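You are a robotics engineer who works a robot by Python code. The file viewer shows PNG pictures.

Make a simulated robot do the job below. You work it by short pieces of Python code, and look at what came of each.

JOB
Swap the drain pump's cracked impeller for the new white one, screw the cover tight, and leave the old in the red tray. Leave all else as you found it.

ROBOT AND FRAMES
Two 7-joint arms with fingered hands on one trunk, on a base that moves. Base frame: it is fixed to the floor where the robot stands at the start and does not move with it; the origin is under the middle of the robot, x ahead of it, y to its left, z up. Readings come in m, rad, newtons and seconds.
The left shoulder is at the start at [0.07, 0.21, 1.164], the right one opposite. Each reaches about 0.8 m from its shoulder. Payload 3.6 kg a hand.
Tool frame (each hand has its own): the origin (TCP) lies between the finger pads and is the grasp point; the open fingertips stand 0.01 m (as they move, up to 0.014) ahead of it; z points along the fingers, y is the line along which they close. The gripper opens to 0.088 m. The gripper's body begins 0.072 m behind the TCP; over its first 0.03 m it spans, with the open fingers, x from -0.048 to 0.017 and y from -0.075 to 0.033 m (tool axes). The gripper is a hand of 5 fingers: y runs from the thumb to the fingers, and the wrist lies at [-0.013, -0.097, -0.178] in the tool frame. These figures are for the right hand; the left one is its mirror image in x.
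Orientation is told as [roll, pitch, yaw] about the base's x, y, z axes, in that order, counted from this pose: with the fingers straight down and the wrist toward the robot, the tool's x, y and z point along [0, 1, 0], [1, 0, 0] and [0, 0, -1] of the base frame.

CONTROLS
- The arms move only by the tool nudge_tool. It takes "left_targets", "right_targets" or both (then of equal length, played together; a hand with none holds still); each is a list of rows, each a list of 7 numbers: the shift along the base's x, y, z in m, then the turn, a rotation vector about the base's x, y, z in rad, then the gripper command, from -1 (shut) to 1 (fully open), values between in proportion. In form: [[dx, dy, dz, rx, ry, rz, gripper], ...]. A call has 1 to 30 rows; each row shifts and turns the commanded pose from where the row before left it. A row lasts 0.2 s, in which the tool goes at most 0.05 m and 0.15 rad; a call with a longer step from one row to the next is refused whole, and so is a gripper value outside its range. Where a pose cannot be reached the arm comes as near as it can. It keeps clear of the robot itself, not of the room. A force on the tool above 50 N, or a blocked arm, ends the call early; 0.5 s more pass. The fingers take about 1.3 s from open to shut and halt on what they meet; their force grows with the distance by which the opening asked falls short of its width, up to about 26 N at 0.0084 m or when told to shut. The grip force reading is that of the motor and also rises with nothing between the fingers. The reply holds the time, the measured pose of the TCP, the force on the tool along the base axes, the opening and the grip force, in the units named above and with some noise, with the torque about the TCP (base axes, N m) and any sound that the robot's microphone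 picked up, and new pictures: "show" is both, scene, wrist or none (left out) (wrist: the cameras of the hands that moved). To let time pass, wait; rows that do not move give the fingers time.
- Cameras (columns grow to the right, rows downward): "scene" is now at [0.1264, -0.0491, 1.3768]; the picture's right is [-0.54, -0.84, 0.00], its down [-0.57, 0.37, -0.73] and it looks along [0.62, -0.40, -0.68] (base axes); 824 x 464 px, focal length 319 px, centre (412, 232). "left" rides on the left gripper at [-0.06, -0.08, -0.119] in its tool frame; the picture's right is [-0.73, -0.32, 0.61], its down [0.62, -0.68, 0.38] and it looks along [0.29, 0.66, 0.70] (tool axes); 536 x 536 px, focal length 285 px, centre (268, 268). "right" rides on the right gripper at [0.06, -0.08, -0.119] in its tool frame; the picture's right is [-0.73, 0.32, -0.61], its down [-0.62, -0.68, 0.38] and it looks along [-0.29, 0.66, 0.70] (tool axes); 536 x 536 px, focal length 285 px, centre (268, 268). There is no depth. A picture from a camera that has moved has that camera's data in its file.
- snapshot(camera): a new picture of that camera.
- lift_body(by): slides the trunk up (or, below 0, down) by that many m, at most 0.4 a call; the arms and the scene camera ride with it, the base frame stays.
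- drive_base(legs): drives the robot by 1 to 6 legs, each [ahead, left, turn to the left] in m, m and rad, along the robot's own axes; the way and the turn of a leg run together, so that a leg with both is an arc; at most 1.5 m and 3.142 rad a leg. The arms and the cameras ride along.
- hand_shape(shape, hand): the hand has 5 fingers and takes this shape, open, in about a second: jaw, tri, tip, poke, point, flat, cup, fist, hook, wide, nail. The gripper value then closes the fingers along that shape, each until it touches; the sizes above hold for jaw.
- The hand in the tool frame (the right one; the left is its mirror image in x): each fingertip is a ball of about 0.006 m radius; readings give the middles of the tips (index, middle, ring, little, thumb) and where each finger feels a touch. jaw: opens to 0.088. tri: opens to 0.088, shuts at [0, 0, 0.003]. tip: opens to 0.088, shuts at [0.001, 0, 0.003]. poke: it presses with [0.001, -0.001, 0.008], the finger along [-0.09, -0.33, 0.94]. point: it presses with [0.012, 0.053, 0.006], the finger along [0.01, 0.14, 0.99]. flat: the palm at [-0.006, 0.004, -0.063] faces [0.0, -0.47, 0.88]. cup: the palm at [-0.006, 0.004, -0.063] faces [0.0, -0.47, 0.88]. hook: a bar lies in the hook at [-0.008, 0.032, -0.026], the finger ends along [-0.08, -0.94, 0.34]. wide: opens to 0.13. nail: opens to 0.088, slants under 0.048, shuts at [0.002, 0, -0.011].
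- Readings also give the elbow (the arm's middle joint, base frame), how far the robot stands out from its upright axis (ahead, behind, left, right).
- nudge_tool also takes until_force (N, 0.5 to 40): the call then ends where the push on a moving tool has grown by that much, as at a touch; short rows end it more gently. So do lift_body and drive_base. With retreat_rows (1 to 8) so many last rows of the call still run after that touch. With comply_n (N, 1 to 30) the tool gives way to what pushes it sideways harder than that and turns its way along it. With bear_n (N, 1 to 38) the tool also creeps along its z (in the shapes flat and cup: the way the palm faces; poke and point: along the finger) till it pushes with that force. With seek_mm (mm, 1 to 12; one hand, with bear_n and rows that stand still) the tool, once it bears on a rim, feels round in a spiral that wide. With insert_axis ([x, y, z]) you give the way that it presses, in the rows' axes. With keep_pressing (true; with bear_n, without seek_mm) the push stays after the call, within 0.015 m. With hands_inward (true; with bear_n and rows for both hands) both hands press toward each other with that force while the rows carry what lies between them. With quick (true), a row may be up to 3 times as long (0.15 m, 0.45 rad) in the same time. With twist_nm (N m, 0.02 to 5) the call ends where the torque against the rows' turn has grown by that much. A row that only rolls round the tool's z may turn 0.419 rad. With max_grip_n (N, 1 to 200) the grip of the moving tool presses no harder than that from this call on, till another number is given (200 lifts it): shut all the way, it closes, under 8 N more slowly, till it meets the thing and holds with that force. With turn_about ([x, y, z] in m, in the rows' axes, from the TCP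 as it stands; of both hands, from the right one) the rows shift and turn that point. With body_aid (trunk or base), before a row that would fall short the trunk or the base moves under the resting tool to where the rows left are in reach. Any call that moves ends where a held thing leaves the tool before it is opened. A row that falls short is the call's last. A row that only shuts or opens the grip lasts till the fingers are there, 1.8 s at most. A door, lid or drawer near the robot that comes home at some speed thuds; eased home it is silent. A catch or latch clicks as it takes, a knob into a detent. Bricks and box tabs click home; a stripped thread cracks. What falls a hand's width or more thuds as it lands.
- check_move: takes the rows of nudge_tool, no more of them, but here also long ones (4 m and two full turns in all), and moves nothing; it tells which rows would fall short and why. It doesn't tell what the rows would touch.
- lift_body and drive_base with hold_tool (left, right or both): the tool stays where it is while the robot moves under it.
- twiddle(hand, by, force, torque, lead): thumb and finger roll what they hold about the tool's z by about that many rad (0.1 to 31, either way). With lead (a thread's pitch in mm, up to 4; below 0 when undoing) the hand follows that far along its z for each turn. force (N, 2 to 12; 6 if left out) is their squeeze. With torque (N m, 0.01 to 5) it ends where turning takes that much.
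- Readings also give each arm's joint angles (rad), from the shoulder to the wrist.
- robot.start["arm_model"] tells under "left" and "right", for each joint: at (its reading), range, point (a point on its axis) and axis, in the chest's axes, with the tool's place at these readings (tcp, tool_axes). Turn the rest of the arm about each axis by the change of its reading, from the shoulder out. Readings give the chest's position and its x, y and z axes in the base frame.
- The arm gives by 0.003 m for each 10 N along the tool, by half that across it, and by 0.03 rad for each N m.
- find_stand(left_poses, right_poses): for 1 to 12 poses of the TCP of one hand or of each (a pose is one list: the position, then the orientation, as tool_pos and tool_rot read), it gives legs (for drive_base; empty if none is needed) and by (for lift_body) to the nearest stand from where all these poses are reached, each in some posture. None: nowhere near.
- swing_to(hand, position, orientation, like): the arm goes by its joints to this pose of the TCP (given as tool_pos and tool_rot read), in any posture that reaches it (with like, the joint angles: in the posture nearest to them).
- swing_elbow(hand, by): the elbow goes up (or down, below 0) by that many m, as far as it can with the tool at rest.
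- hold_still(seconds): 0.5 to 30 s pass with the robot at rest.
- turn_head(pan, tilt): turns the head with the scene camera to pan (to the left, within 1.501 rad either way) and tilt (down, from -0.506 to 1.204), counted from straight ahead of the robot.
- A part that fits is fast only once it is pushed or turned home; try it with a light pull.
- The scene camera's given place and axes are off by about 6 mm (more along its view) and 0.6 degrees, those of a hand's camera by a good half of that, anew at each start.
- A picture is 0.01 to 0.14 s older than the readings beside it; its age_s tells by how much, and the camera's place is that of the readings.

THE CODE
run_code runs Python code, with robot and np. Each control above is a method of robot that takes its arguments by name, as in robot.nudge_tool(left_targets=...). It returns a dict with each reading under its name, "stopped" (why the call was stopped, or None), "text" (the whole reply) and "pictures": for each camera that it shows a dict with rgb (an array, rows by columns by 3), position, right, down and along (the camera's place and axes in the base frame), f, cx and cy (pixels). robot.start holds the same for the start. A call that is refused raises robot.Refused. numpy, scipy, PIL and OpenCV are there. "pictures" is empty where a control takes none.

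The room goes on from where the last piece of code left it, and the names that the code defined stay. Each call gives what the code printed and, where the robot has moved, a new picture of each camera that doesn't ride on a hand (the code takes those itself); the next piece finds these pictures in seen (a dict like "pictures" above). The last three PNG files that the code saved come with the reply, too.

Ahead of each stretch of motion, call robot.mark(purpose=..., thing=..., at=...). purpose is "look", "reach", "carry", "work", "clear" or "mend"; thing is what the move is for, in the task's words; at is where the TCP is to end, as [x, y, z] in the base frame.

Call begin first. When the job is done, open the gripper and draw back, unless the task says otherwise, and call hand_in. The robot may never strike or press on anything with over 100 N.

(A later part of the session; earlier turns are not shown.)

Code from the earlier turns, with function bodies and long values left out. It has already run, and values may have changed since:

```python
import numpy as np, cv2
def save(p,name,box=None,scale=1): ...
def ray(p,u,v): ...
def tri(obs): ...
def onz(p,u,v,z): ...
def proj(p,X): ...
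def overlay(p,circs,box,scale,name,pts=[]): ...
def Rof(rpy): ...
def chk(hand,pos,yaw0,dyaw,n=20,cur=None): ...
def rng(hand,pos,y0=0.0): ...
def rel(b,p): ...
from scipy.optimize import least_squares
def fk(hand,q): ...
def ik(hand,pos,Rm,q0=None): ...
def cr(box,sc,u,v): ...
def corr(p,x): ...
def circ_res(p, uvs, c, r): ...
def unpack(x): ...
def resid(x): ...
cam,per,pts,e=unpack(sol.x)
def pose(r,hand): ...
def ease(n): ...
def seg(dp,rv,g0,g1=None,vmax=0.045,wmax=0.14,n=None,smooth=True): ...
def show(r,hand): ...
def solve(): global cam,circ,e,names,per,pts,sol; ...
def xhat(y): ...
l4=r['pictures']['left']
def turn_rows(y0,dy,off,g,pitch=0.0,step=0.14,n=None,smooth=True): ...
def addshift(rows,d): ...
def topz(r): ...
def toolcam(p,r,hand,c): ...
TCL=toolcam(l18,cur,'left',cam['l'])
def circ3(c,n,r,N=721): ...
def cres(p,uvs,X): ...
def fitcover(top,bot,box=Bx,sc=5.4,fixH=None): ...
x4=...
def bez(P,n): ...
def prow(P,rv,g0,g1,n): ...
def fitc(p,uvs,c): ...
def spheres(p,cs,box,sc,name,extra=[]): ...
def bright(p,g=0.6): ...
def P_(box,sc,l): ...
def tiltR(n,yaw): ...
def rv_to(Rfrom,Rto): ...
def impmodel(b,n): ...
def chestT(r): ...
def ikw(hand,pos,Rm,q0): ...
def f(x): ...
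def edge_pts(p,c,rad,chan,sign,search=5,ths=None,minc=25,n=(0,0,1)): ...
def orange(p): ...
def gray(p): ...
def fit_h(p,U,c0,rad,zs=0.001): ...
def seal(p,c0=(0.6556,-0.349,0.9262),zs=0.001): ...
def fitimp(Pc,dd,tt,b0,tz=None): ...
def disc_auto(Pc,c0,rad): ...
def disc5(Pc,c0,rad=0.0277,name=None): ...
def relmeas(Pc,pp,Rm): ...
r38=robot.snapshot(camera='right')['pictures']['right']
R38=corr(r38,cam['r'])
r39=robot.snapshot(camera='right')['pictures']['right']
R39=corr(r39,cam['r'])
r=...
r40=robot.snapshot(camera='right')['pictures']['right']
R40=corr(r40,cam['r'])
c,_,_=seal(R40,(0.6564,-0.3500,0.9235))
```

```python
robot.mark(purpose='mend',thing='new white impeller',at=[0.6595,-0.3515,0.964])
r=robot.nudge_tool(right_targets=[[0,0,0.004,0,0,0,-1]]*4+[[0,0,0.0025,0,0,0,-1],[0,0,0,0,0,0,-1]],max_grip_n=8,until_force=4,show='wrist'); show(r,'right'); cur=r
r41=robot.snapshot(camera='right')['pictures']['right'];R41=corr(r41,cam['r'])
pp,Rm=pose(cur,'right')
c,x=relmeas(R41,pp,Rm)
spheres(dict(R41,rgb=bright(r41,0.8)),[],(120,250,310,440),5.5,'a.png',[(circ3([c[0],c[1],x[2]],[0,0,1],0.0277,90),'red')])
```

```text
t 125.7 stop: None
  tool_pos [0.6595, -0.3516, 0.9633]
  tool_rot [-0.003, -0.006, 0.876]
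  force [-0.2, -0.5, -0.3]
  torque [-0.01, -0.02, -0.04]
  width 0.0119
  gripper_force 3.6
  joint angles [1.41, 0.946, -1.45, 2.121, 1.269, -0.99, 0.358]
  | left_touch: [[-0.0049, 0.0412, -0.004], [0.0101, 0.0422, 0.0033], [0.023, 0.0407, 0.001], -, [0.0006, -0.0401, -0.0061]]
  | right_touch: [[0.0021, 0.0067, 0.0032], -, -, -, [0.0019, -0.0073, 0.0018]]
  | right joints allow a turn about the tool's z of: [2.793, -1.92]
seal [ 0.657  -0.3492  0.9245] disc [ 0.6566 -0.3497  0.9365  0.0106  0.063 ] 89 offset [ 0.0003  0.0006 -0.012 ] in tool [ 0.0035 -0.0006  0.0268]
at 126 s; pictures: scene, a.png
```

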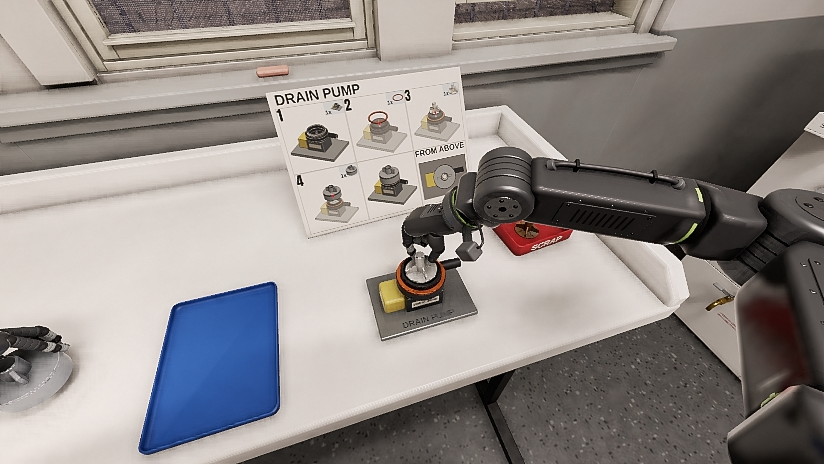

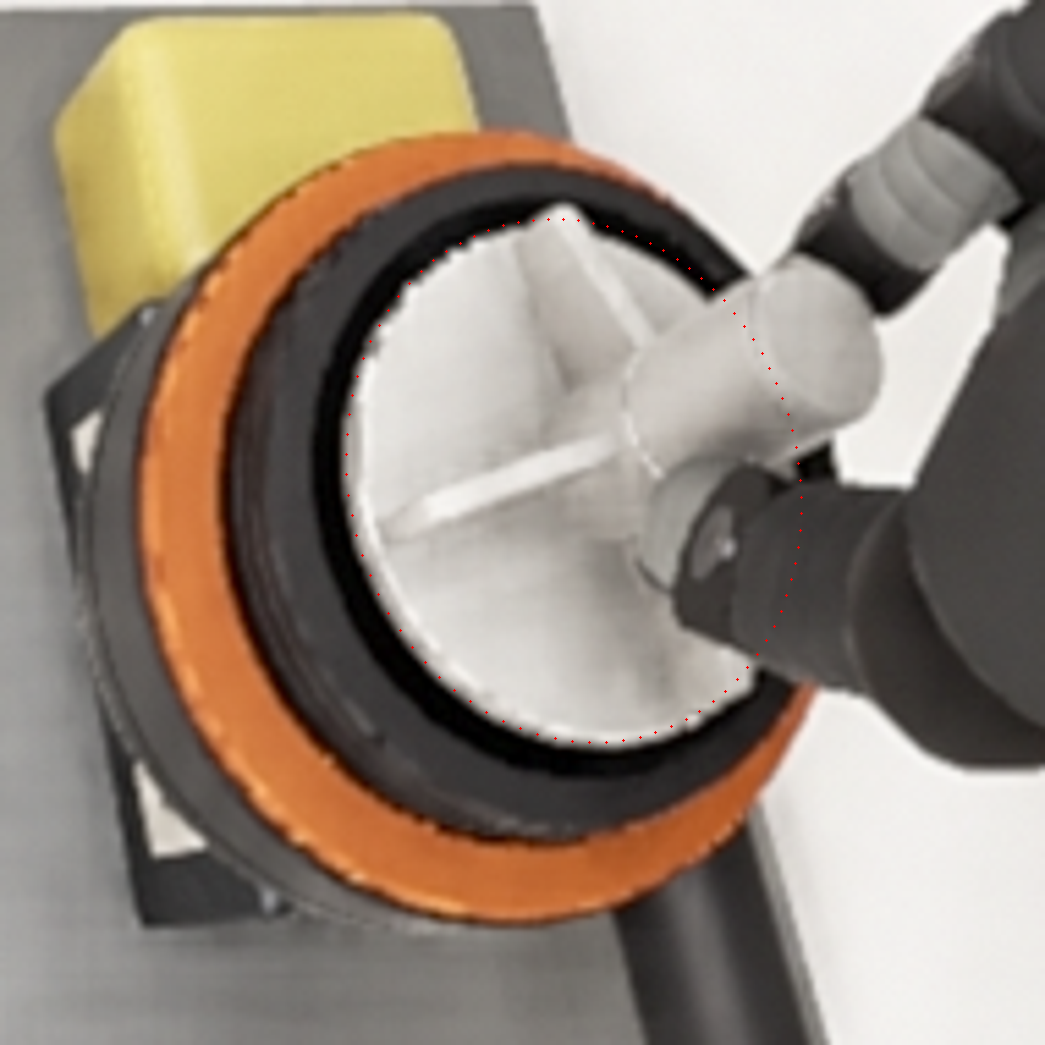

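```python
B41=(120,250)
t41=P_(B41,5.5,[(748,310),(765,268),(812,253),(860,280),(884,350),(868,405),(825,427),(772,392)])
_,_,_,U=disc5(R41,x[:3])
def f(y):
    n=np.array([y[3],y[4],1.]);n/=np.linalg.norm(n);b=y[:3]
    return np.r_[cres(R41,U,circ3(b,n,0.0277))/0.6,cres(R41,t41,circ3(b+n*0.0378,n,0.008))/0.4]
y=least_squares(f,x,x_scale=[.001]*3+[.02]*2).x;print(y.round(4),(c-y[:3]).round(4))
n=np.array([y[3],y[4],1.]);n/=np.linalg.norm(n)
for q in [(563,208),(432,508)]:
    o_,d_=ray(R41,*cr(B41,5.5,*q));t=((y[:3]+n*0.008-o_)@n)/(d_@n);v=o_+t*d_-(y[:3]+n*0.008);print('vane',np.linalg.norm(v).round(4),np.degrees(np.arctan2(v[1],v[0]))%90)
print(cur['right_fingertips'])
```

```text
[ 0.6556 -0.3499  0.9383  0.0354  0.0806] [ 0.0014  0.0008 -0.0138]
vane 0.0265 4.791094696767104
vane 0.0241 8.909717947707264
[[0.0013, 0.0108, 0.0044], [-0.0071, -0.0024, -0.0462], [-0.0207, -0.0043, -0.0524], [-0.0297, -0.0056, -0.0574], [0.0012, -0.012, 0.0019]]
at 126 s; pictures: none, as the robot has not moved
```

```python
robot.mark(purpose='work',thing='push the new impeller onto the shaft',at=[0.6592,-0.353,0.941])
rows=[[0.0002,0.0003,-0.001,0.035,-0.01,0,-1],[0.0002,0.0003,-0.001,0.035,-0.01,0,-1]]+[[0,0,-0.002,0,0,0,-1]]*13
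r=robot.nudge_tool(right_targets=rows,turn_about=[-0.003,0.002,-0.028],max_grip_n=8,until_force=4,show='wrist'); show(r,'right'); cur=r
r42=robot.snapshot(camera='right')['pictures']['right'];R42=corr(r42,cam['r'])
c,_,_=seal(R42,(0.6564,-0.3500,0.9235));print(c)
def seated(c): return [(circ3(c+[0,0,-0.0105],[0,0,1],0.0277,90),'red'),(circ3(c+[0,0,0.027],[0,0,1],0.008,40),'red')]
spheres(dict(R42,rgb=bright(r42,0.8)),[],(120,240,310,430),5.5,'a.png',seated(c))
```

```text
t 129.4 stop: stopped in row 15 (right hand): the force on the tool changed by as much as was asked; the commanded pose now lies on the row's line, as far along as the tool got
  tool_pos [0.6599, -0.3532, 0.9395]
  tool_rot [0.033, -0.067, 0.874]
  force [0.2, -0.6, 0.8]
  torque [-0.03, 0.03, -0.01]
  width 0.0101
  gripper_force 6.8
  joint angles [1.323, 0.984, -1.454, 2.117, 1.222, -0.869, 0.333]
  | left_touch: [[-0.0048, 0.0401, -0.0043], [0.0089, 0.0429, 0.0038], [0.0217, 0.0412, 0.0007], -, [0.0006, -0.0406, -0.0062]]
  | right_touch: [[0.0024, 0.0077, 0.0029], -, -, -, [0.0017, -0.0079, 0.0026]]
  | right joints allow a turn about the tool's z of: [2.967, -2.094]
  | stopped in row 15 (right hand): the force on the tool changed by as much as was asked; the commanded pose now lies on the row's line, as far along as the tool got
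[ 0.65715586 -0.34923565  0.92422133]
at 129 s; pictures: scene, a.png
```

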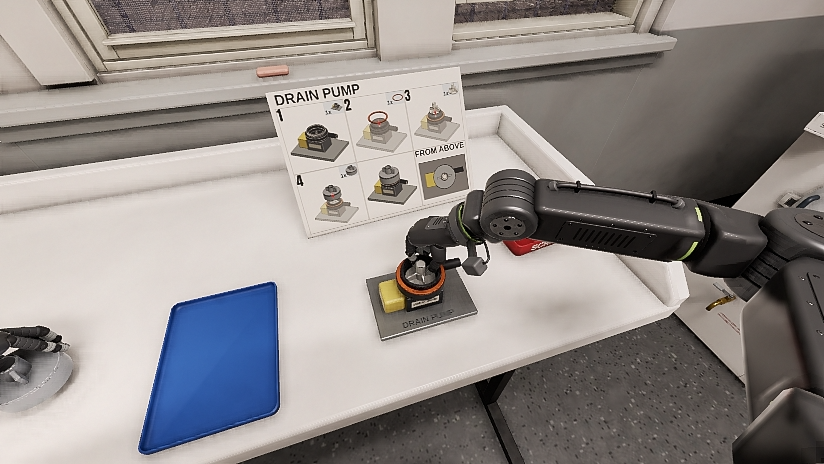

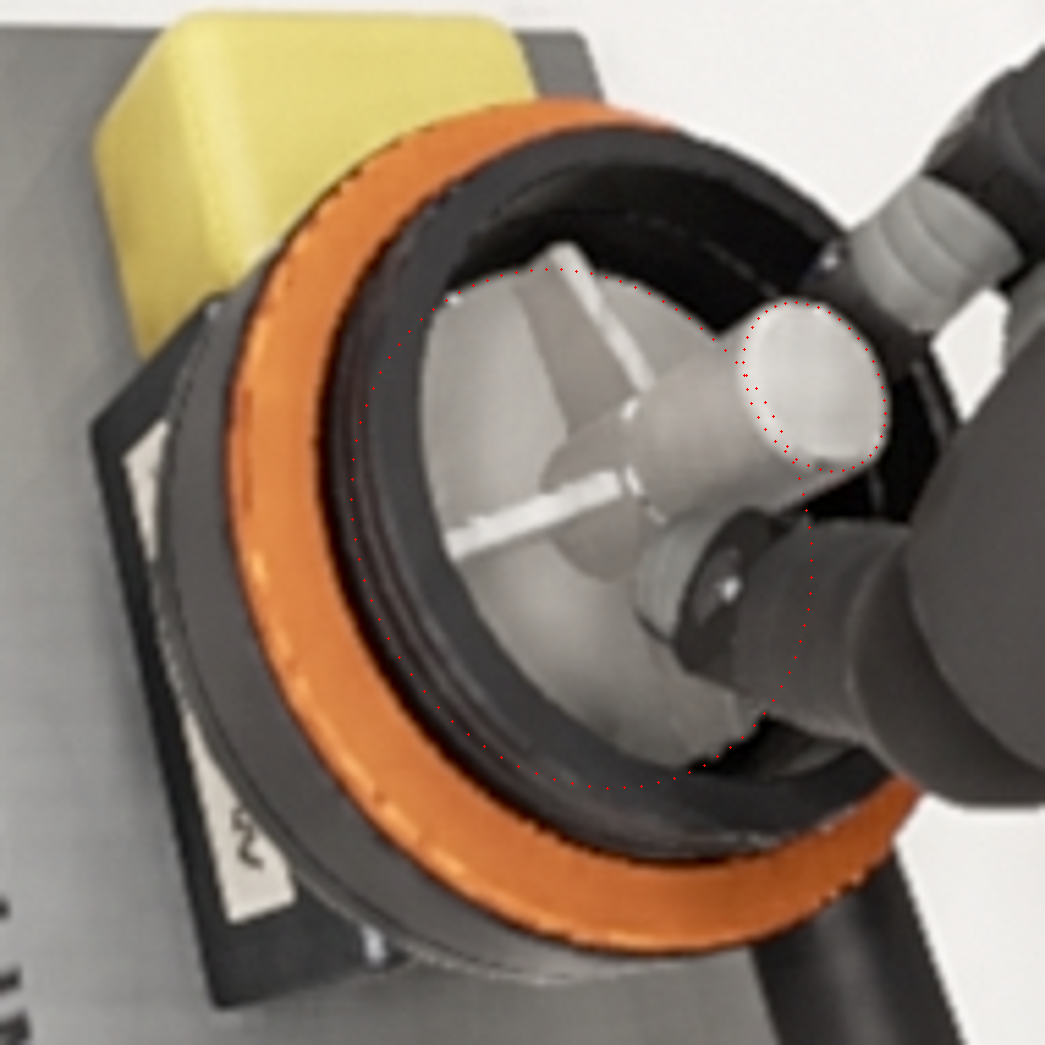

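```python
robot.mark(purpose='work',thing='press the new impeller home',at=[0.6599,-0.3532,0.938])
r=robot.nudge_tool(right_targets=[[0,0,0,0,0,0,-1]]*8,max_grip_n=16,bear_n=20,show='wrist'); show(r,'right'); cur=r
r43=robot.snapshot(camera='right')['pictures']['right'];R43=corr(r43,cam['r'])
c,_,_=seal(R43,(0.6564,-0.3500,0.9235));print(c)
spheres(dict(R43,rgb=bright(r43,0.8)),[],(120,240,310,430),5.5,'a.png',seated(c))
```

```text
t 131.2 stop: None
  tool_pos [0.6588, -0.3512, 0.9352]
  tool_rot [0.033, -0.072, 0.875]
  force [0.1, -1.9, 19.8]
  torque [0.02, 0.01, 0.03]
  width 0.0112
  gripper_force 16.0
  joint angles [1.309, 0.979, -1.456, 2.11, 1.21, -0.857, 0.333]
  | left_mean force: [-0.04, -0.07, -0.76]
  | left_touch: [[-0.0053, 0.0413, -0.0035], [0.0087, 0.043, 0.004], [0.0216, 0.0412, 0.0017], -, [0.0008, -0.0396, -0.0069]]
  | right_mean force: [0.39, -2.09, 14.12]
  | right_touch: [[-0.0016, 0.0074, 0.0066], -, -, -, [-0.0024, -0.0087, 0.0033]]
  | right joints allow a turn about the tool's z of: [2.967, -2.269]
[ 0.65703448 -0.34860376  0.92411195]
at 131 s; pictures: scene, a.png
```

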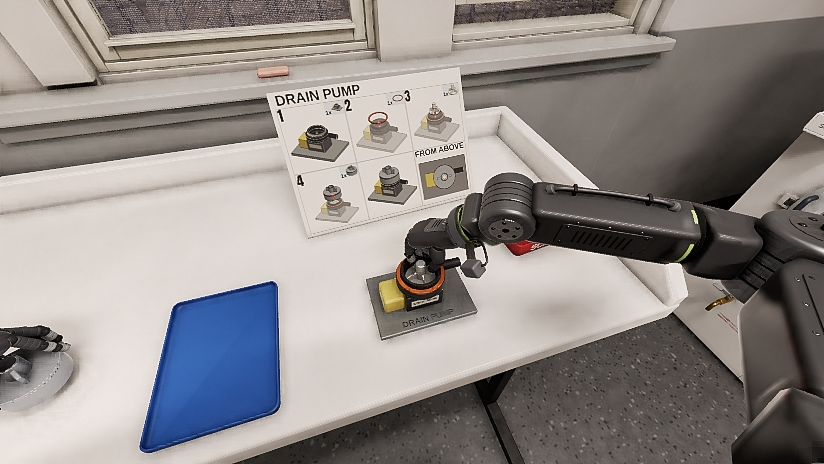

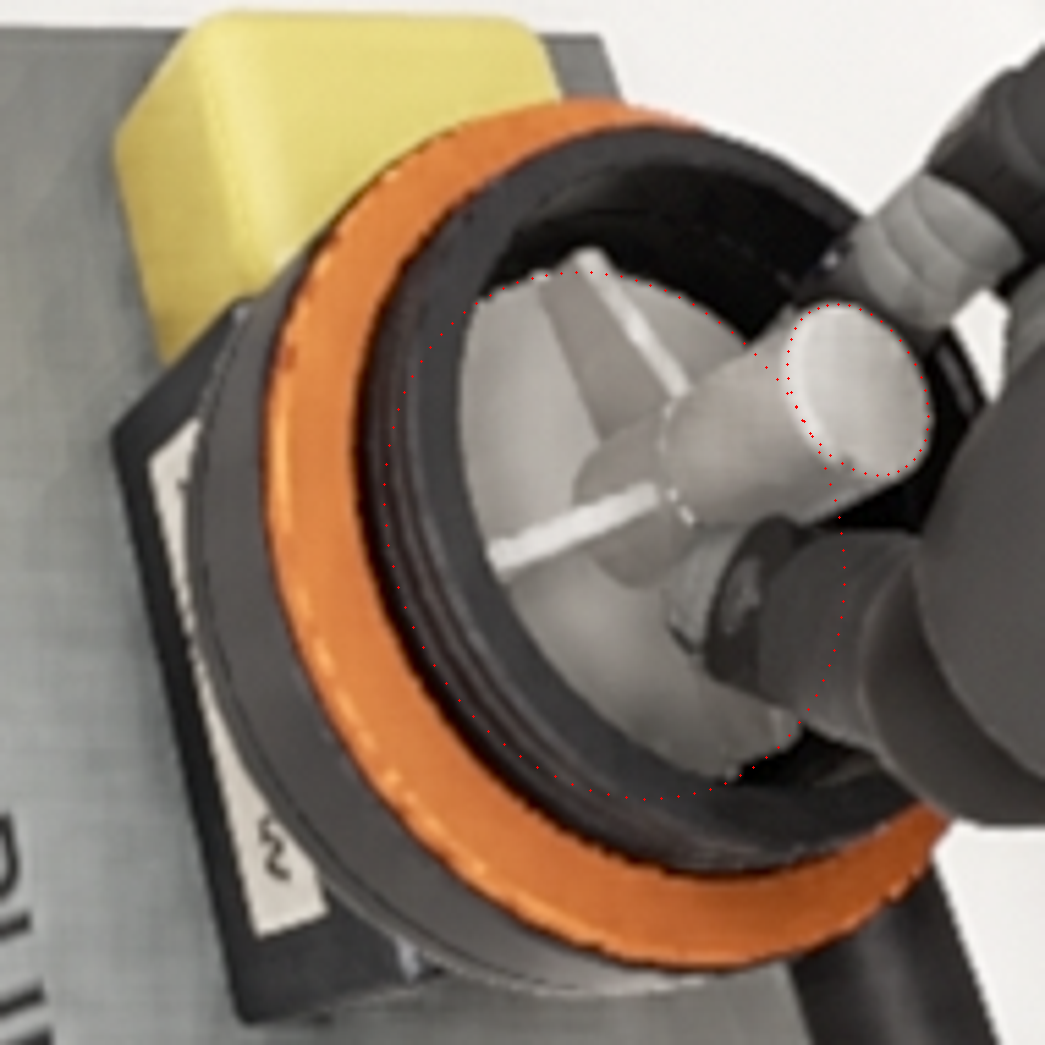

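```python
robot.mark(purpose='work',thing='check the new impeller with a light pull',at=[0.659,-0.352,0.941])
r=robot.nudge_tool(right_targets=[[0,-0.0002,0.003,0,0,0,-1]]*3+[[0,0,0.002,0,0,0,-1]]+[[0,0,0,0,0,0,-1]]*3,max_grip_n=10,show='wrist'); show(r,'right'); cur=r
r44=robot.snapshot(camera='right')['pictures']['right'];R44=corr(r44,cam['r'])
c,_,_=seal(R44,(0.6564,-0.3500,0.9235));print(c)
spheres(dict(R44,rgb=bright(r44,0.8)),[],(120,240,310,430),5.5,'a.png',seated(c))
```

```text
t 133.2 stop: None
  tool_pos [0.6591, -0.3514, 0.9375]
  tool_rot [0.033, -0.07, 0.875]
  force [-0.3, 0.0, 0.9]
  torque [0.02, 0.0, -0.02]
  width 0.0118
  gripper_force 4.2
  joint angles [1.312, 0.984, -1.45, 2.117, 1.216, -0.866, 0.332]
  | left_mean force: [0.08, -0.11, -0.53]
  | left_touch: [[-0.0047, 0.0405, -0.0027], [0.0097, 0.0425, 0.004], [0.0219, 0.0407, 0.0016], -, [0.0011, -0.0402, -0.007]]
  | right_mean force: [-0.14, 0.0, 0.7]
  | right_touch: [[0.0011, 0.0085, 0.0048], -, -, -, [-0.0007, -0.0089, 0.005]]
  | right joints allow a turn about the tool's z of: [2.967, -2.094]
[ 0.6570936  -0.34916934  0.92571209]
at 133 s; pictures: scene, a.png
```

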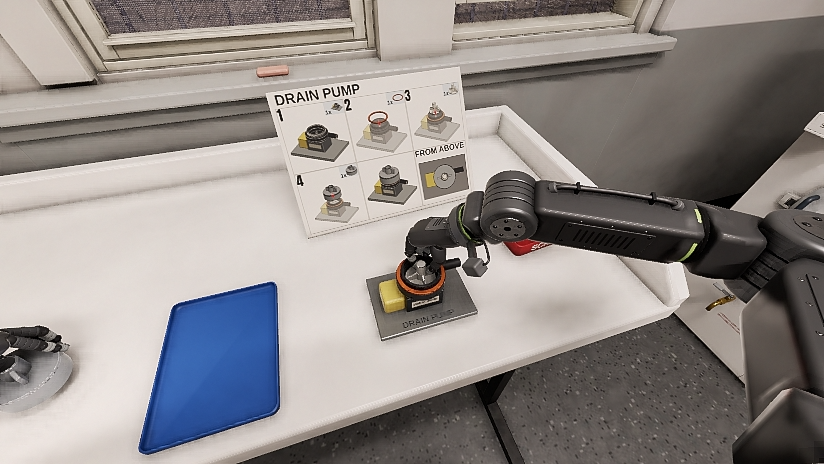

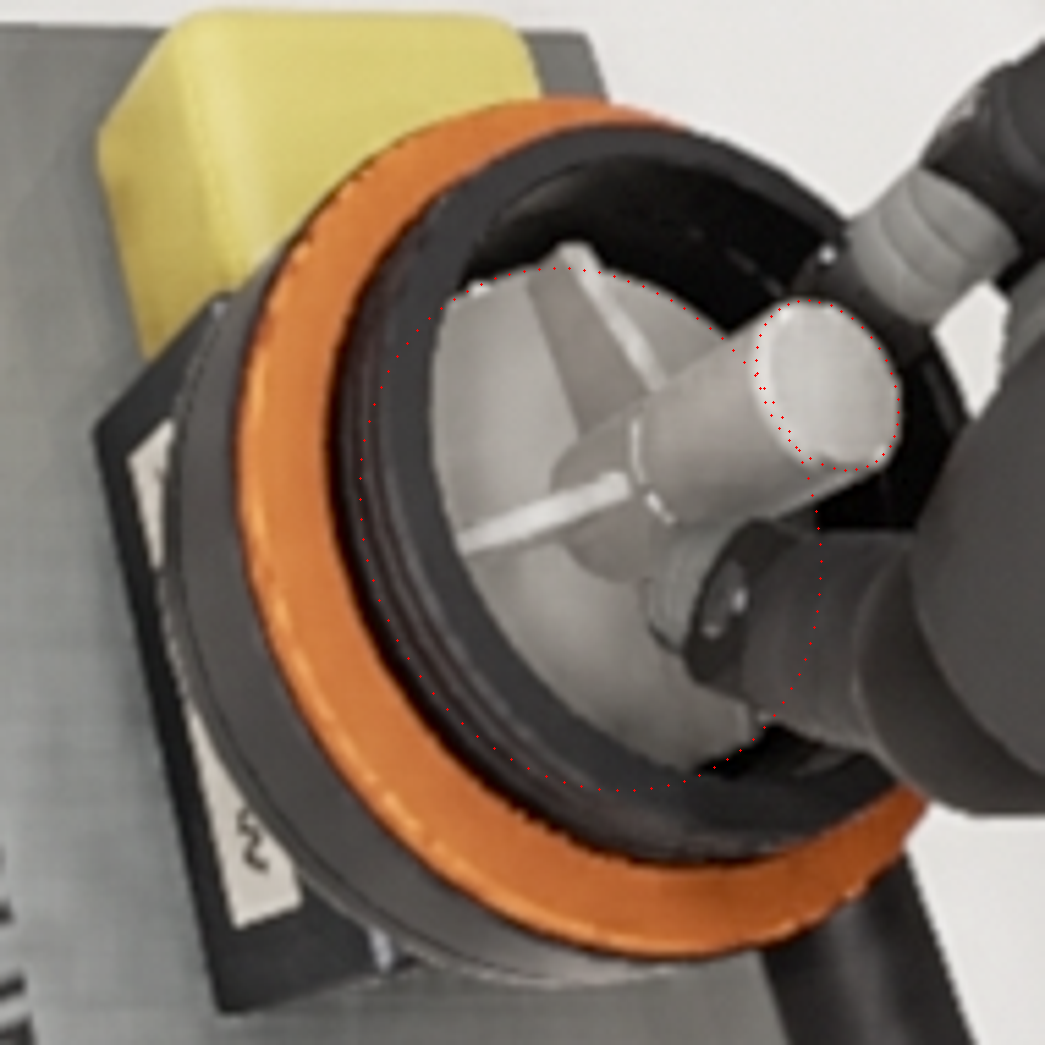

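```python
r=robot.nudge_tool(right_targets=[[0,0,0.00125,0,0,0,-1]]*2+[[0,0,0,0,0,0,-1]]*4,max_grip_n=10,show='wrist'); show(r,'right'); cur=r
r45=robot.snapshot(camera='right')['pictures']['right'];R45=corr(r45,cam['r'])
c,_,_=seal(R45,(0.6564,-0.3500,0.9235));print(c)
spheres(dict(R45,rgb=bright(r45,0.8)),[],(120,240,310,430),5.5,'a.png',seated(c))
```

```text
t 134.6 stop: None
  tool_pos [0.6596, -0.3509, 0.9393]
  tool_rot [0.033, -0.07, 0.875]
  force [-0.5, 0.5, -1.0]
  torque [-0.01, 0.0, 0.01]
  width 0.0117
  gripper_force 4.2
  joint angles [1.318, 0.986, -1.447, 2.121, 1.22, -0.871, 0.335]
  | left_mean force: [-0.09, 0.02, -0.62]
  | left_touch: [[-0.0047, 0.0406, -0.0025], [0.0096, 0.0427, 0.0041], [0.0221, 0.0418, 0.0012], -, [0.0008, -0.0396, -0.0072]]
  | right_mean force: [-0.93, -0.49, -0.94]
  | right_touch: [[-0.0005, 0.0078, 0.0056], -, -, -, [-0.0009, -0.0096, 0.0046]]
  | right joints allow a turn about the tool's z of: [2.967, -2.094]
[ 0.65757404 -0.34890923  0.92565425]
at 135 s; pictures: scene, a.png
```

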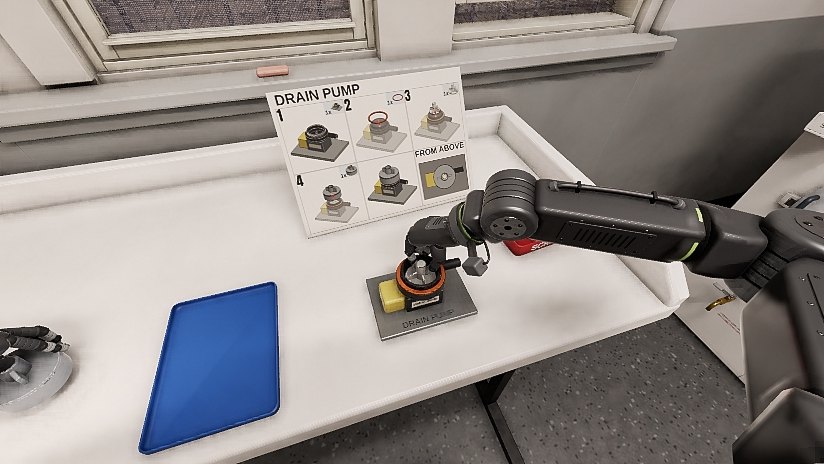

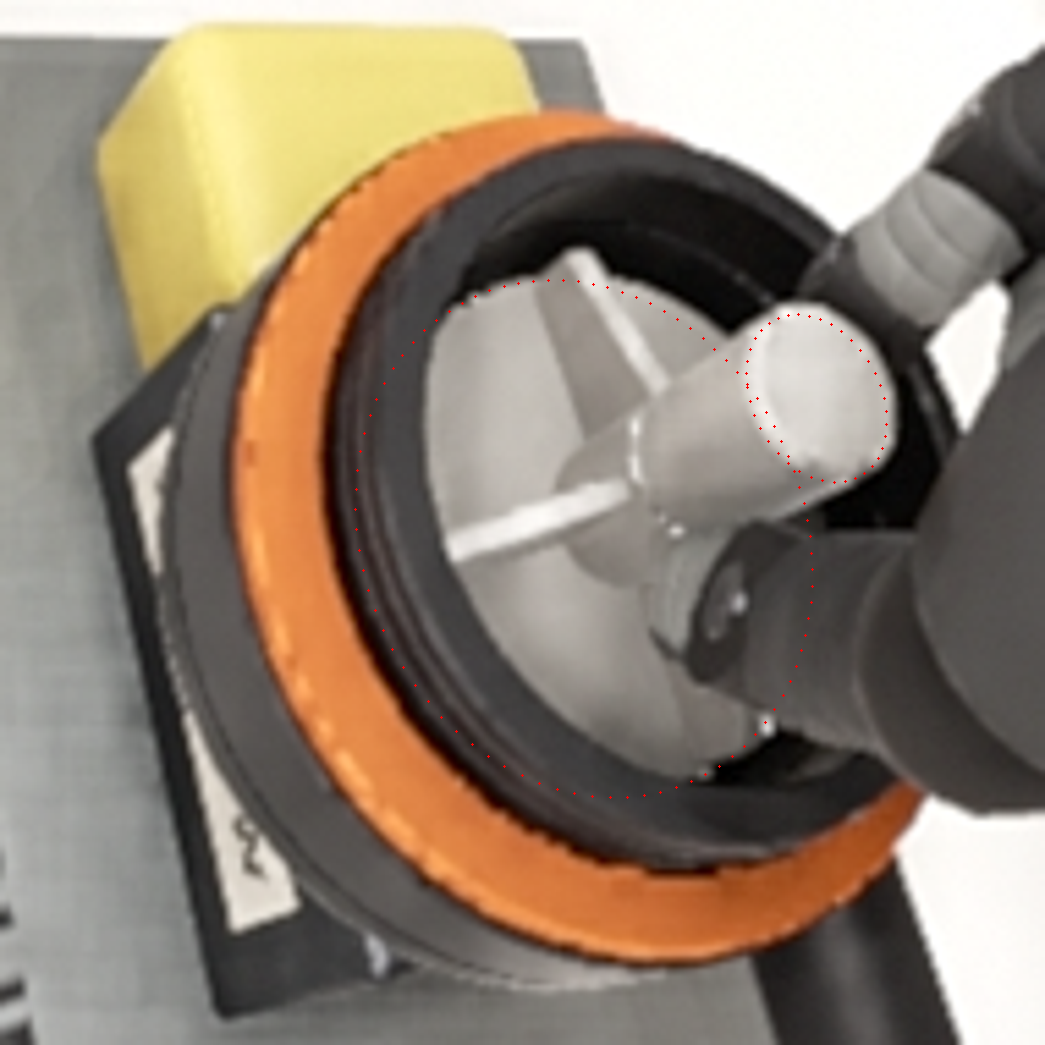

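```python
robot.mark(purpose='work',thing='press the new impeller home',at=[0.6594,-0.351,0.937])
r=robot.nudge_tool(right_targets=[[0,0,-0.002,0,0,0,-1]]*5,max_grip_n=10,until_force=7,show='wrist'); show(r,'right')
robot.mark(purpose='clear',thing='new white impeller',at=[0.658,-0.352,0.99])
r=robot.nudge_tool(right_targets=[[0,0,0,0,0,0,-0.35]]+[[0,0,d,0,0,0,-0.35] for d in (0.006,0.012,0.016,0.016)],show='both'); show(r,'right'); cur=r
r46=robot.snapshot(camera='right')['pictures']['right'];R46=corr(r46,cam['r'])
c,_,_=seal(R46,(0.6564,-0.3500,0.9235));print(c)
spheres(dict(R46,rgb=bright(r46,0.8)),[],(110,260,290,440),5.8,'a.png',seated(c))
l46=robot.snapshot(camera='left')['pictures']['left']
save(l46,'b.png',(185,240,375,440),5.4)
```

```text
t 136.3 stop: stopped in row 5 (right hand): the force on the tool changed by as much as was asked; the commanded pose now lies on the row's line, as far along as the tool got
  tool_pos [0.6594, -0.3509, 0.9374]
  tool_rot [0.035, -0.07, 0.875]
  force [0.4, 1.1, 0.7]
  torque [-0.01, 0.04, -0.04]
  width 0.0123
  gripper_force 9.6
  joint angles [1.307, 0.984, -1.447, 2.119, 1.21, -0.866, 0.337]
  | left_touch: [[-0.0042, 0.0406, -0.0044], [0.0087, 0.0434, 0.0042], [0.0221, 0.0411, 0.0012], -, [0.0013, -0.0401, -0.0069]]
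  | right_touch: [[0.0021, 0.0067, 0.0039], -, -, -, [-0.0032, -0.0087, 0.0035]]
  | right joints allow a turn about the tool's z of: [2.967, -2.269]
  | stopped in row 5 (right hand): the force on the tool changed by as much as was asked; the commanded pose now lies on the row's line, as far along as the tool got
t 138.6 stop: None
  tool_pos [0.6598, -0.3519, 0.9851]
  tool_rot [0.032, -0.07, 0.875]
  force [0.8, 1.1, 0.3]
  torque [0.02, 0.02, 0.02]
  width 0.0299
  gripper_force 0.0
  joint angles [1.393, 0.988, -1.381, 2.136, 1.328, -0.958, 0.325]
  | left_touch: [[-0.0056, 0.0412, -0.0033], [0.0093, 0.0431, 0.0043], [0.0221, 0.0409, 0.0013], -, [0.0007, -0.0398, -0.0072]]
  | right joints allow a turn about the tool's z of: [2.793, -1.92]
[ 0.65684986 -0.34915834  0.92296995]
at 139 s; pictures: scene, a.png, b.png
```

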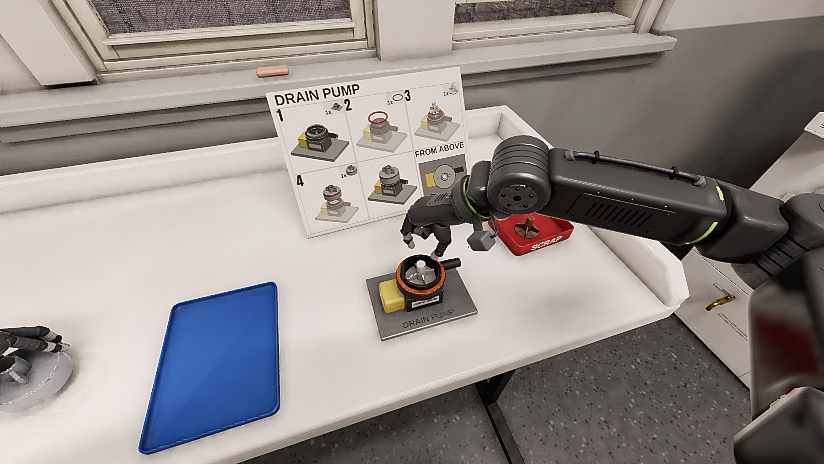

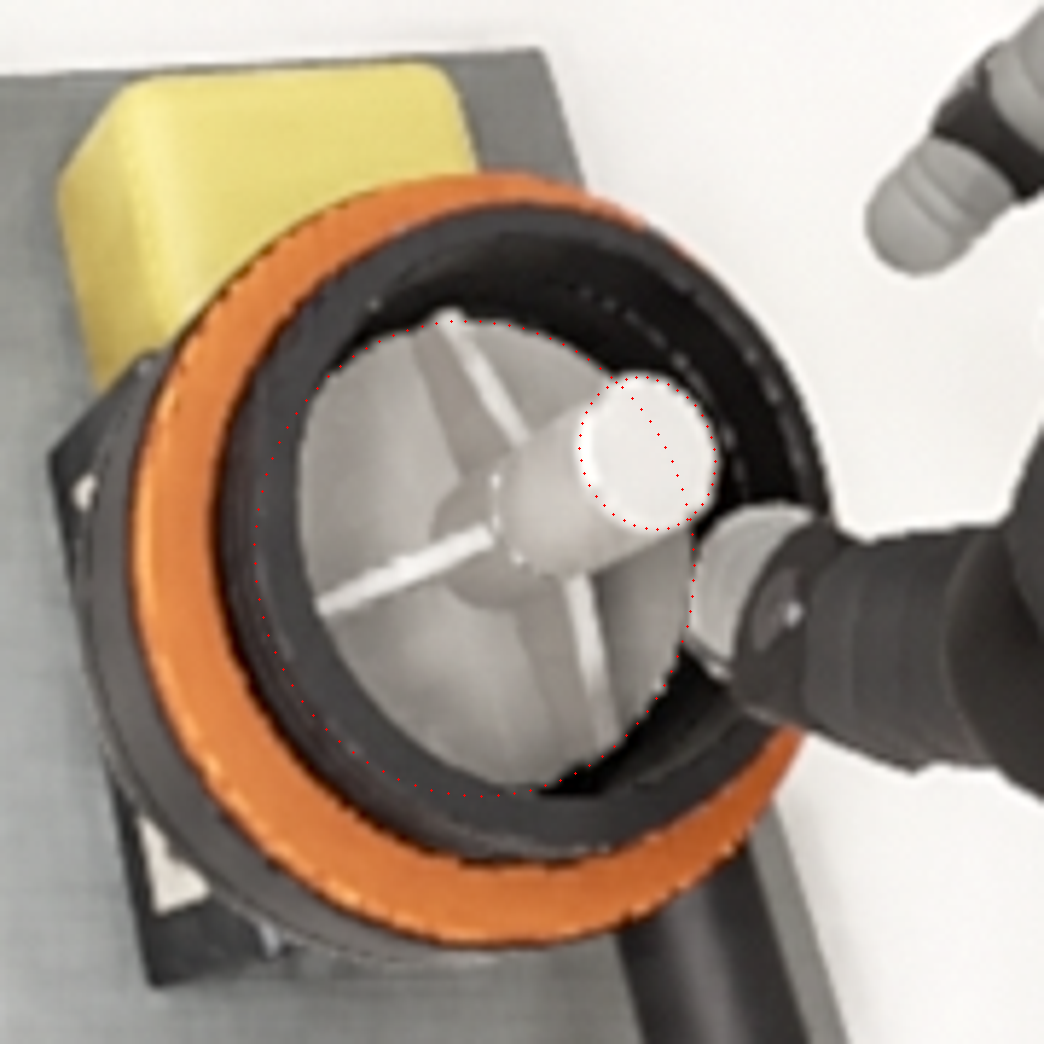

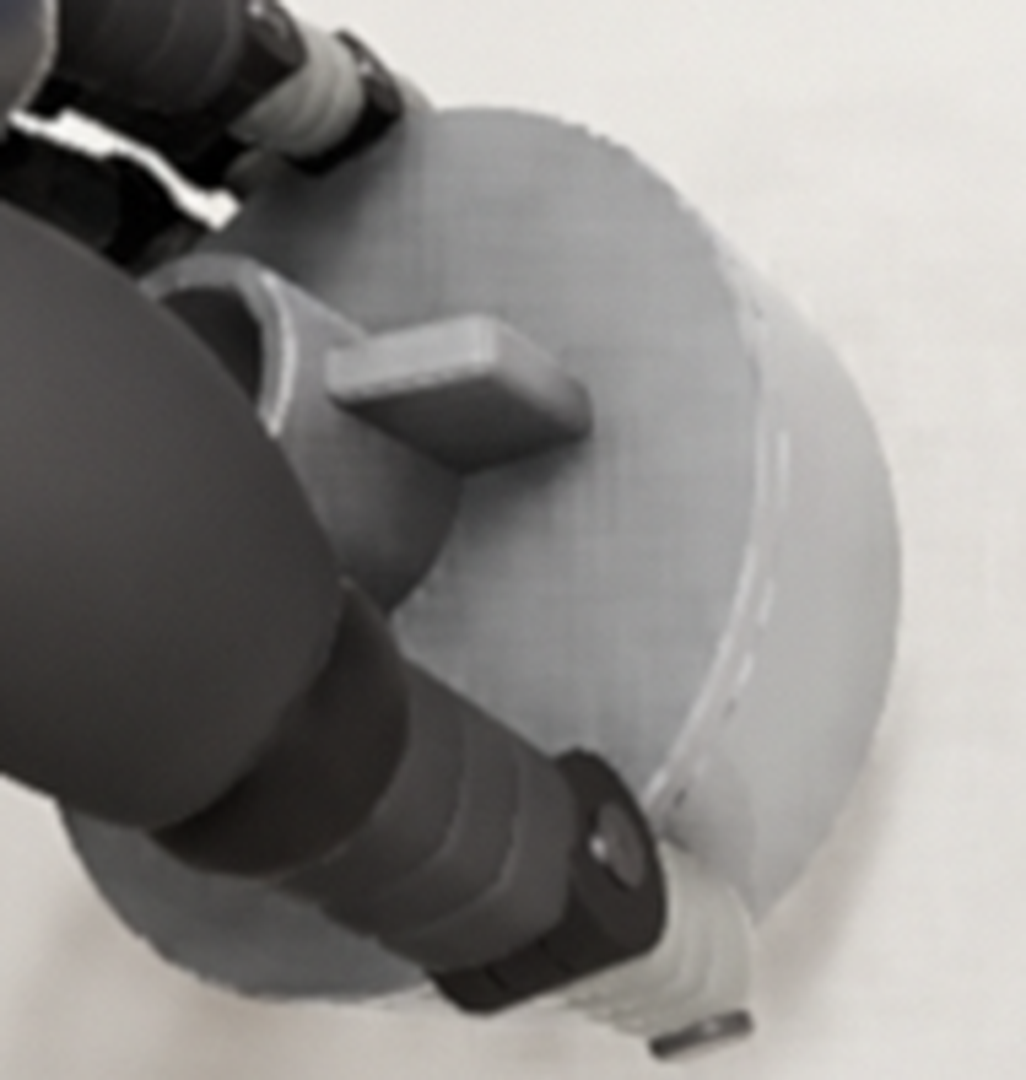

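```python
x46=fitcover([(440,112),(500,107),(580,128),(650,168),(57,810),(90,890),(170,965),(290,1002),(770,330),(787,450),(775,590),(735,700),(680,800)],
            [(790,295),(850,375),(888,470),(902,590),(890,700),(850,810),(790,895)],fixH=x4[0][5])
print(x46[0].round(4),x46[1]); print(x4[0].round(4))
def cover_draw(Pc,c,n,H=0.0307): 
    n=np.array(n)/np.linalg.norm(n)
    return [(circ3(c,n,0.0431,90),'green'),(circ3(np.array(c)+n*H,n,0.0431,90),'blue'),(circ3(np.array(c)-n*0.0275,n,0.0141,50),'red')]
xx=x46[0];spheres(dict(TCL,rgb=l46['rgb']),[],(185,240,375,440),5.4,'a.png',cover_draw(TCL,xx[:3],[xx[3],xx[4],1]))
xx=x4[0];spheres(dict(TCL,rgb=l4['rgb']),[],(185,240,375,440),5.4,'b.png',cover_draw(TCL,xx[:3],[xx[3],xx[4],1]))
def camat(pos,Rm,hand):
    T=TCL if hand=='left' else toolcam(r46,cur,'right',cam['r'])
    return dict(T,position=pos+Rm@T['position'],right=Rm@T['right'],down=Rm@T['down'],along=Rm@T['along'])
for pos,yw in (([0.66,-0.6,0.96],0.875),([0.66,-0.6,0.96],1.2),([0.68,-0.58,0.95],1.1),([0.70,-0.57,0.95],0.875)):
    Pc=camat(np.array(pos),Rof([0,0,yw]),'right');print(pos,yw,proj(Pc,np.array([[0.655,-0.349,0.93],[0.655,-0.349,0.99]])).round(0).tolist())
```

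```text
[ 0.0099  0.0004 -0.0073  0.1149 -0.0153  0.0307] 0.5792310026236563
[ 0.0048 -0.0003 -0.0104  0.0104  0.0343  0.0307]
[0.66, -0.6, 0.96] 0.875 [[175.0, 48.0], [206.0, -29.0]]
[0.66, -0.6, 0.96] 1.2 [[252.0, 97.0], [290.0, 43.0]]
[0.68, -0.58, 0.95] 1.1 [[217.0, 72.0], [255.0, 3.0]]
[0.7, -0.57, 0.95] 0.875 [[131.0, 33.0], [159.0, -67.0]]
at 139 s; pictures: a.png, b.png
```

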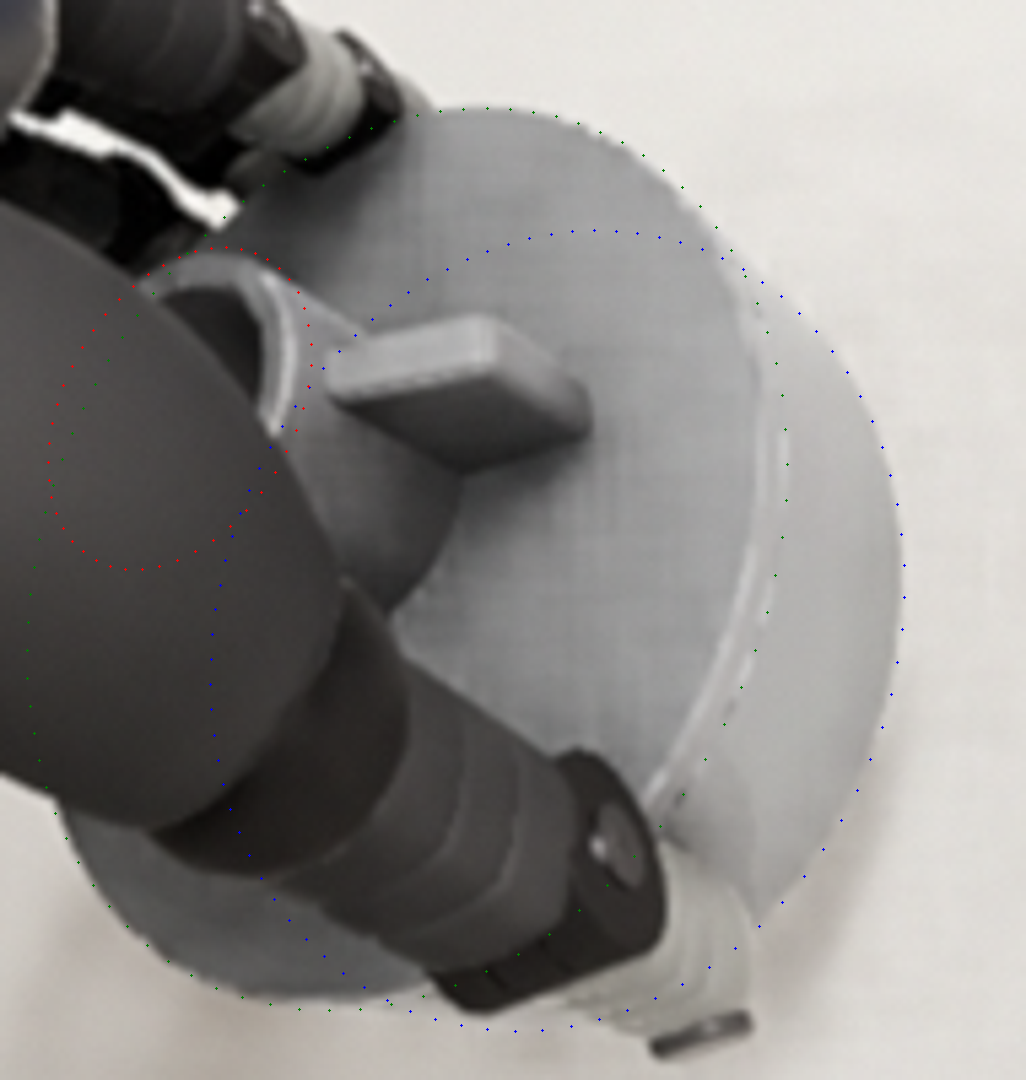

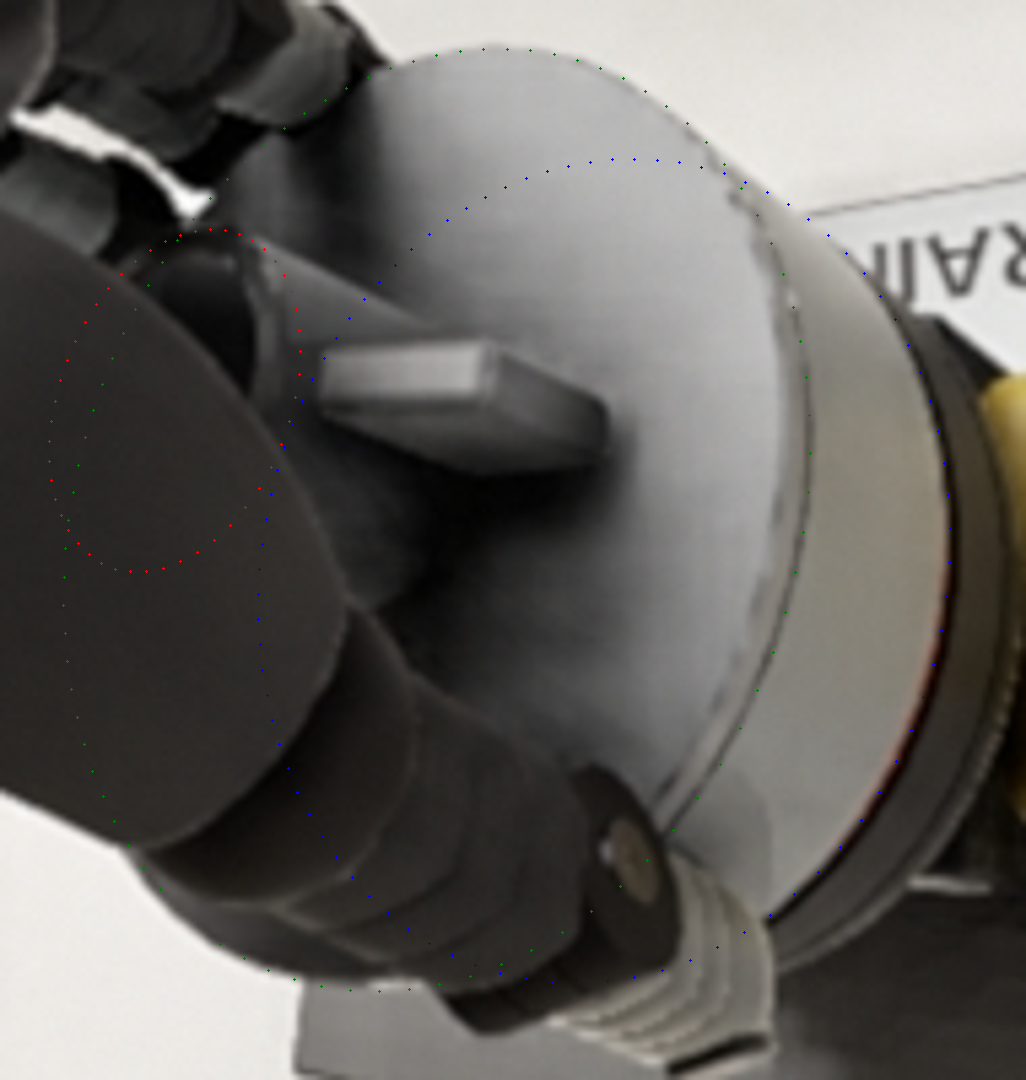

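```python
pl,Rl=pose(cur,'left')
n_t=np.array([0.108,-0.03,1.]);n_t/=np.linalg.norm(n_t)
c_t=x46[0][:3].copy()
nw=Rl@n_t;ax=np.cross(nw,[0,0,-1.]);rvl=ax/np.linalg.norm(ax)*np.arcsin(np.linalg.norm(ax));print(rvl)
robot.mark(purpose='mend',thing='pump cover',at=[0.600,0.231,0.877])
rows=[[0,0,-0.004,*map(float,rvl/4),-1]]*4+[[0,0,-0.003,0,0,0,-1]]*6
r=robot.nudge_tool(left_targets=rows,until_force=4,show='wrist'); show(r,'left'); cur=r
l47=r['pictures']['left']
save(l47,'a.png',(150,220,400,470),4.2)
pl,Rl=pose(cur,'left');cw=pl+Rl@c_t;print('cover top centre',cw)
```

```text
[-0.10989364  0.01710364  0.        ]
t 141.2 stop: stopped in row 10 (left hand): the force on the tool changed by as much as was asked; the commanded pose now lies on the row's line, as far along as the tool got
  tool_pos [0.6014, 0.2306, 0.8767]
  tool_rot [-0.102, -0.033, -0.445]
  force [0.8, 1.1, 1.1]
  torque [-0.05, -0.07, 0.04]
  width 0.0818
  gripper_force 26.1
  joint angles [1.943, 1.726, -2.239, 1.677, 2.021, -0.759, -0.733]
  | left_touch: [[-0.0057, 0.0411, -0.0034], [0.0086, 0.0432, 0.004], [0.0224, 0.0413, 0.001], -, [0.0012, -0.0407, -0.0072]]
  | left joints allow a turn about the tool's z of: [1.047, -1.92]
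  | stopped in row 10 (left hand): the force on the tool changed by as much as was asked; the commanded pose now lies on the row's line, as far along as the tool got
cover top centre [0.60610335 0.24012128 0.88291037]
at 141 s; pictures: scene, a.png
```

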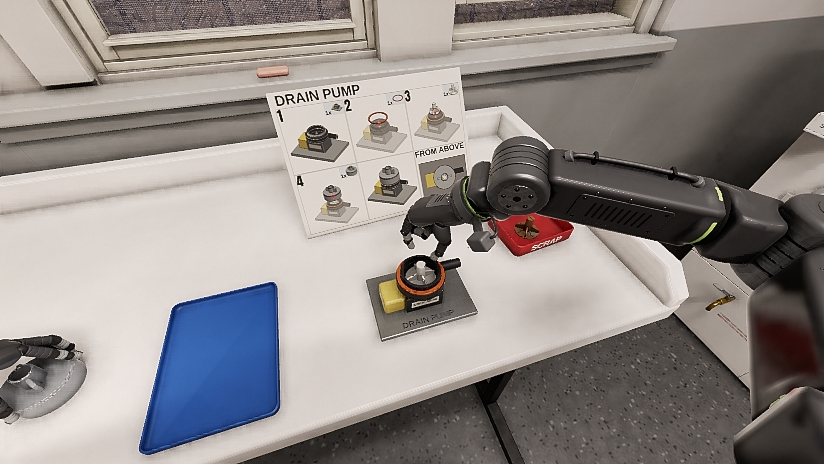

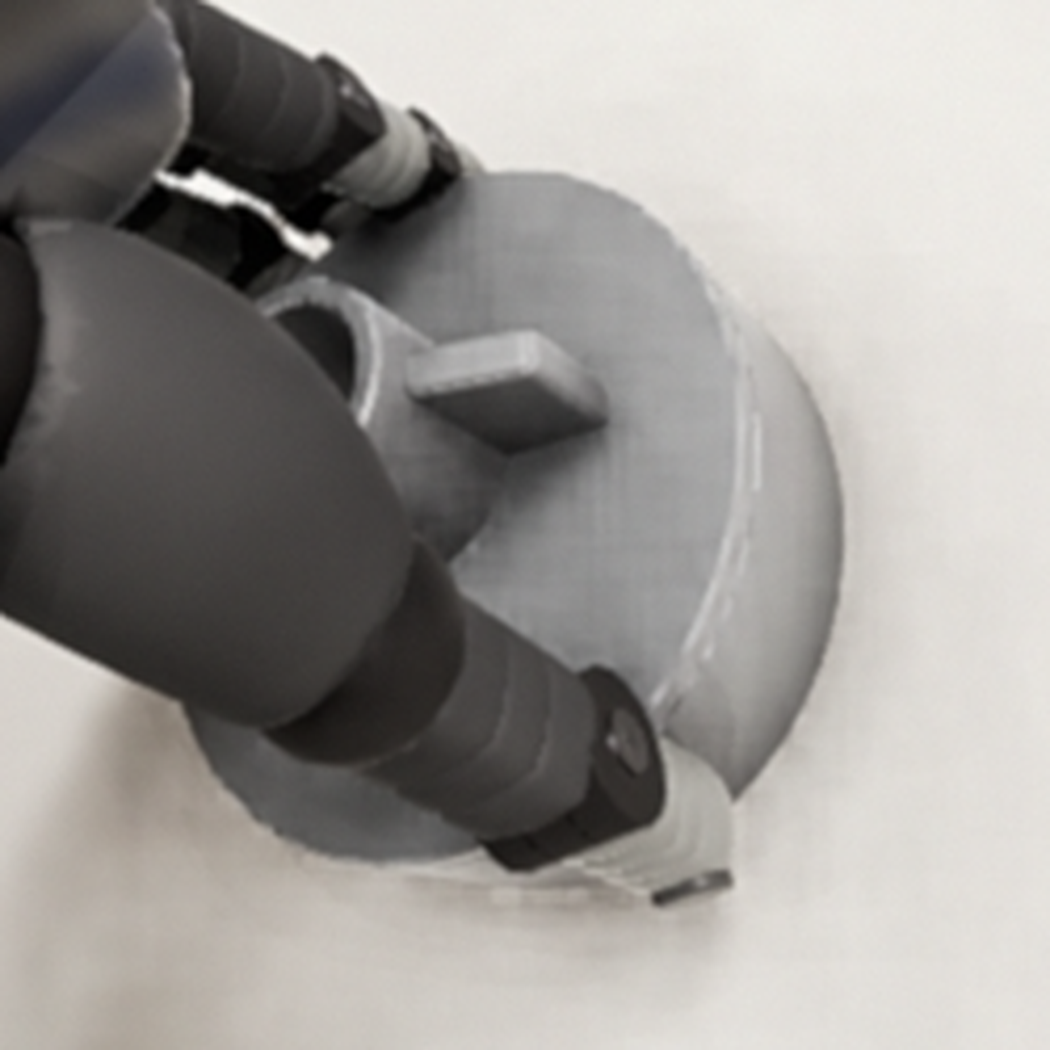

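```python
Rt=Rof([0,0,-0.445]);tg=cw-Rt@np.array([0.0048,0,-0.0118]);print(tg)
rv=rv_to(Rl,Rt)
rows=[[0,0,0,0,0,0,0.65]]+seg(tg-pl,rv,0.65,0.58,n=3)+[[0,0,0,0,0,0,0.58]]
r=robot.nudge_tool(left_targets=rows,show='wrist'); show(r,'left'); cur=r
l48=robot.snapshot(camera='left')['pictures']['left']
xx=x4[0];spheres(dict(TCL,rgb=l48['rgb']),[],(185,240,375,440),5.4,'a.png',cover_draw(TCL,xx[:3],[xx[3],xx[4],1]))
```

```text
[0.60403715 0.23578875 0.87111037]
t 144.2 stop: None
  tool_pos [0.6028, 0.234, 0.8705]
  tool_rot [-0.004, -0.001, -0.447]
  force [-0.4, 0.6, -0.2]
  torque [0.01, 0.0, -0.03]
  width 0.1019
  gripper_force 0.1
  joint angles [1.908, 1.724, -2.217, 1.724, 1.859, -0.705, -0.644]
  | left joints allow a turn about the tool's z of: [1.222, -1.745]
at 144 s; pictures: scene, a.png
```

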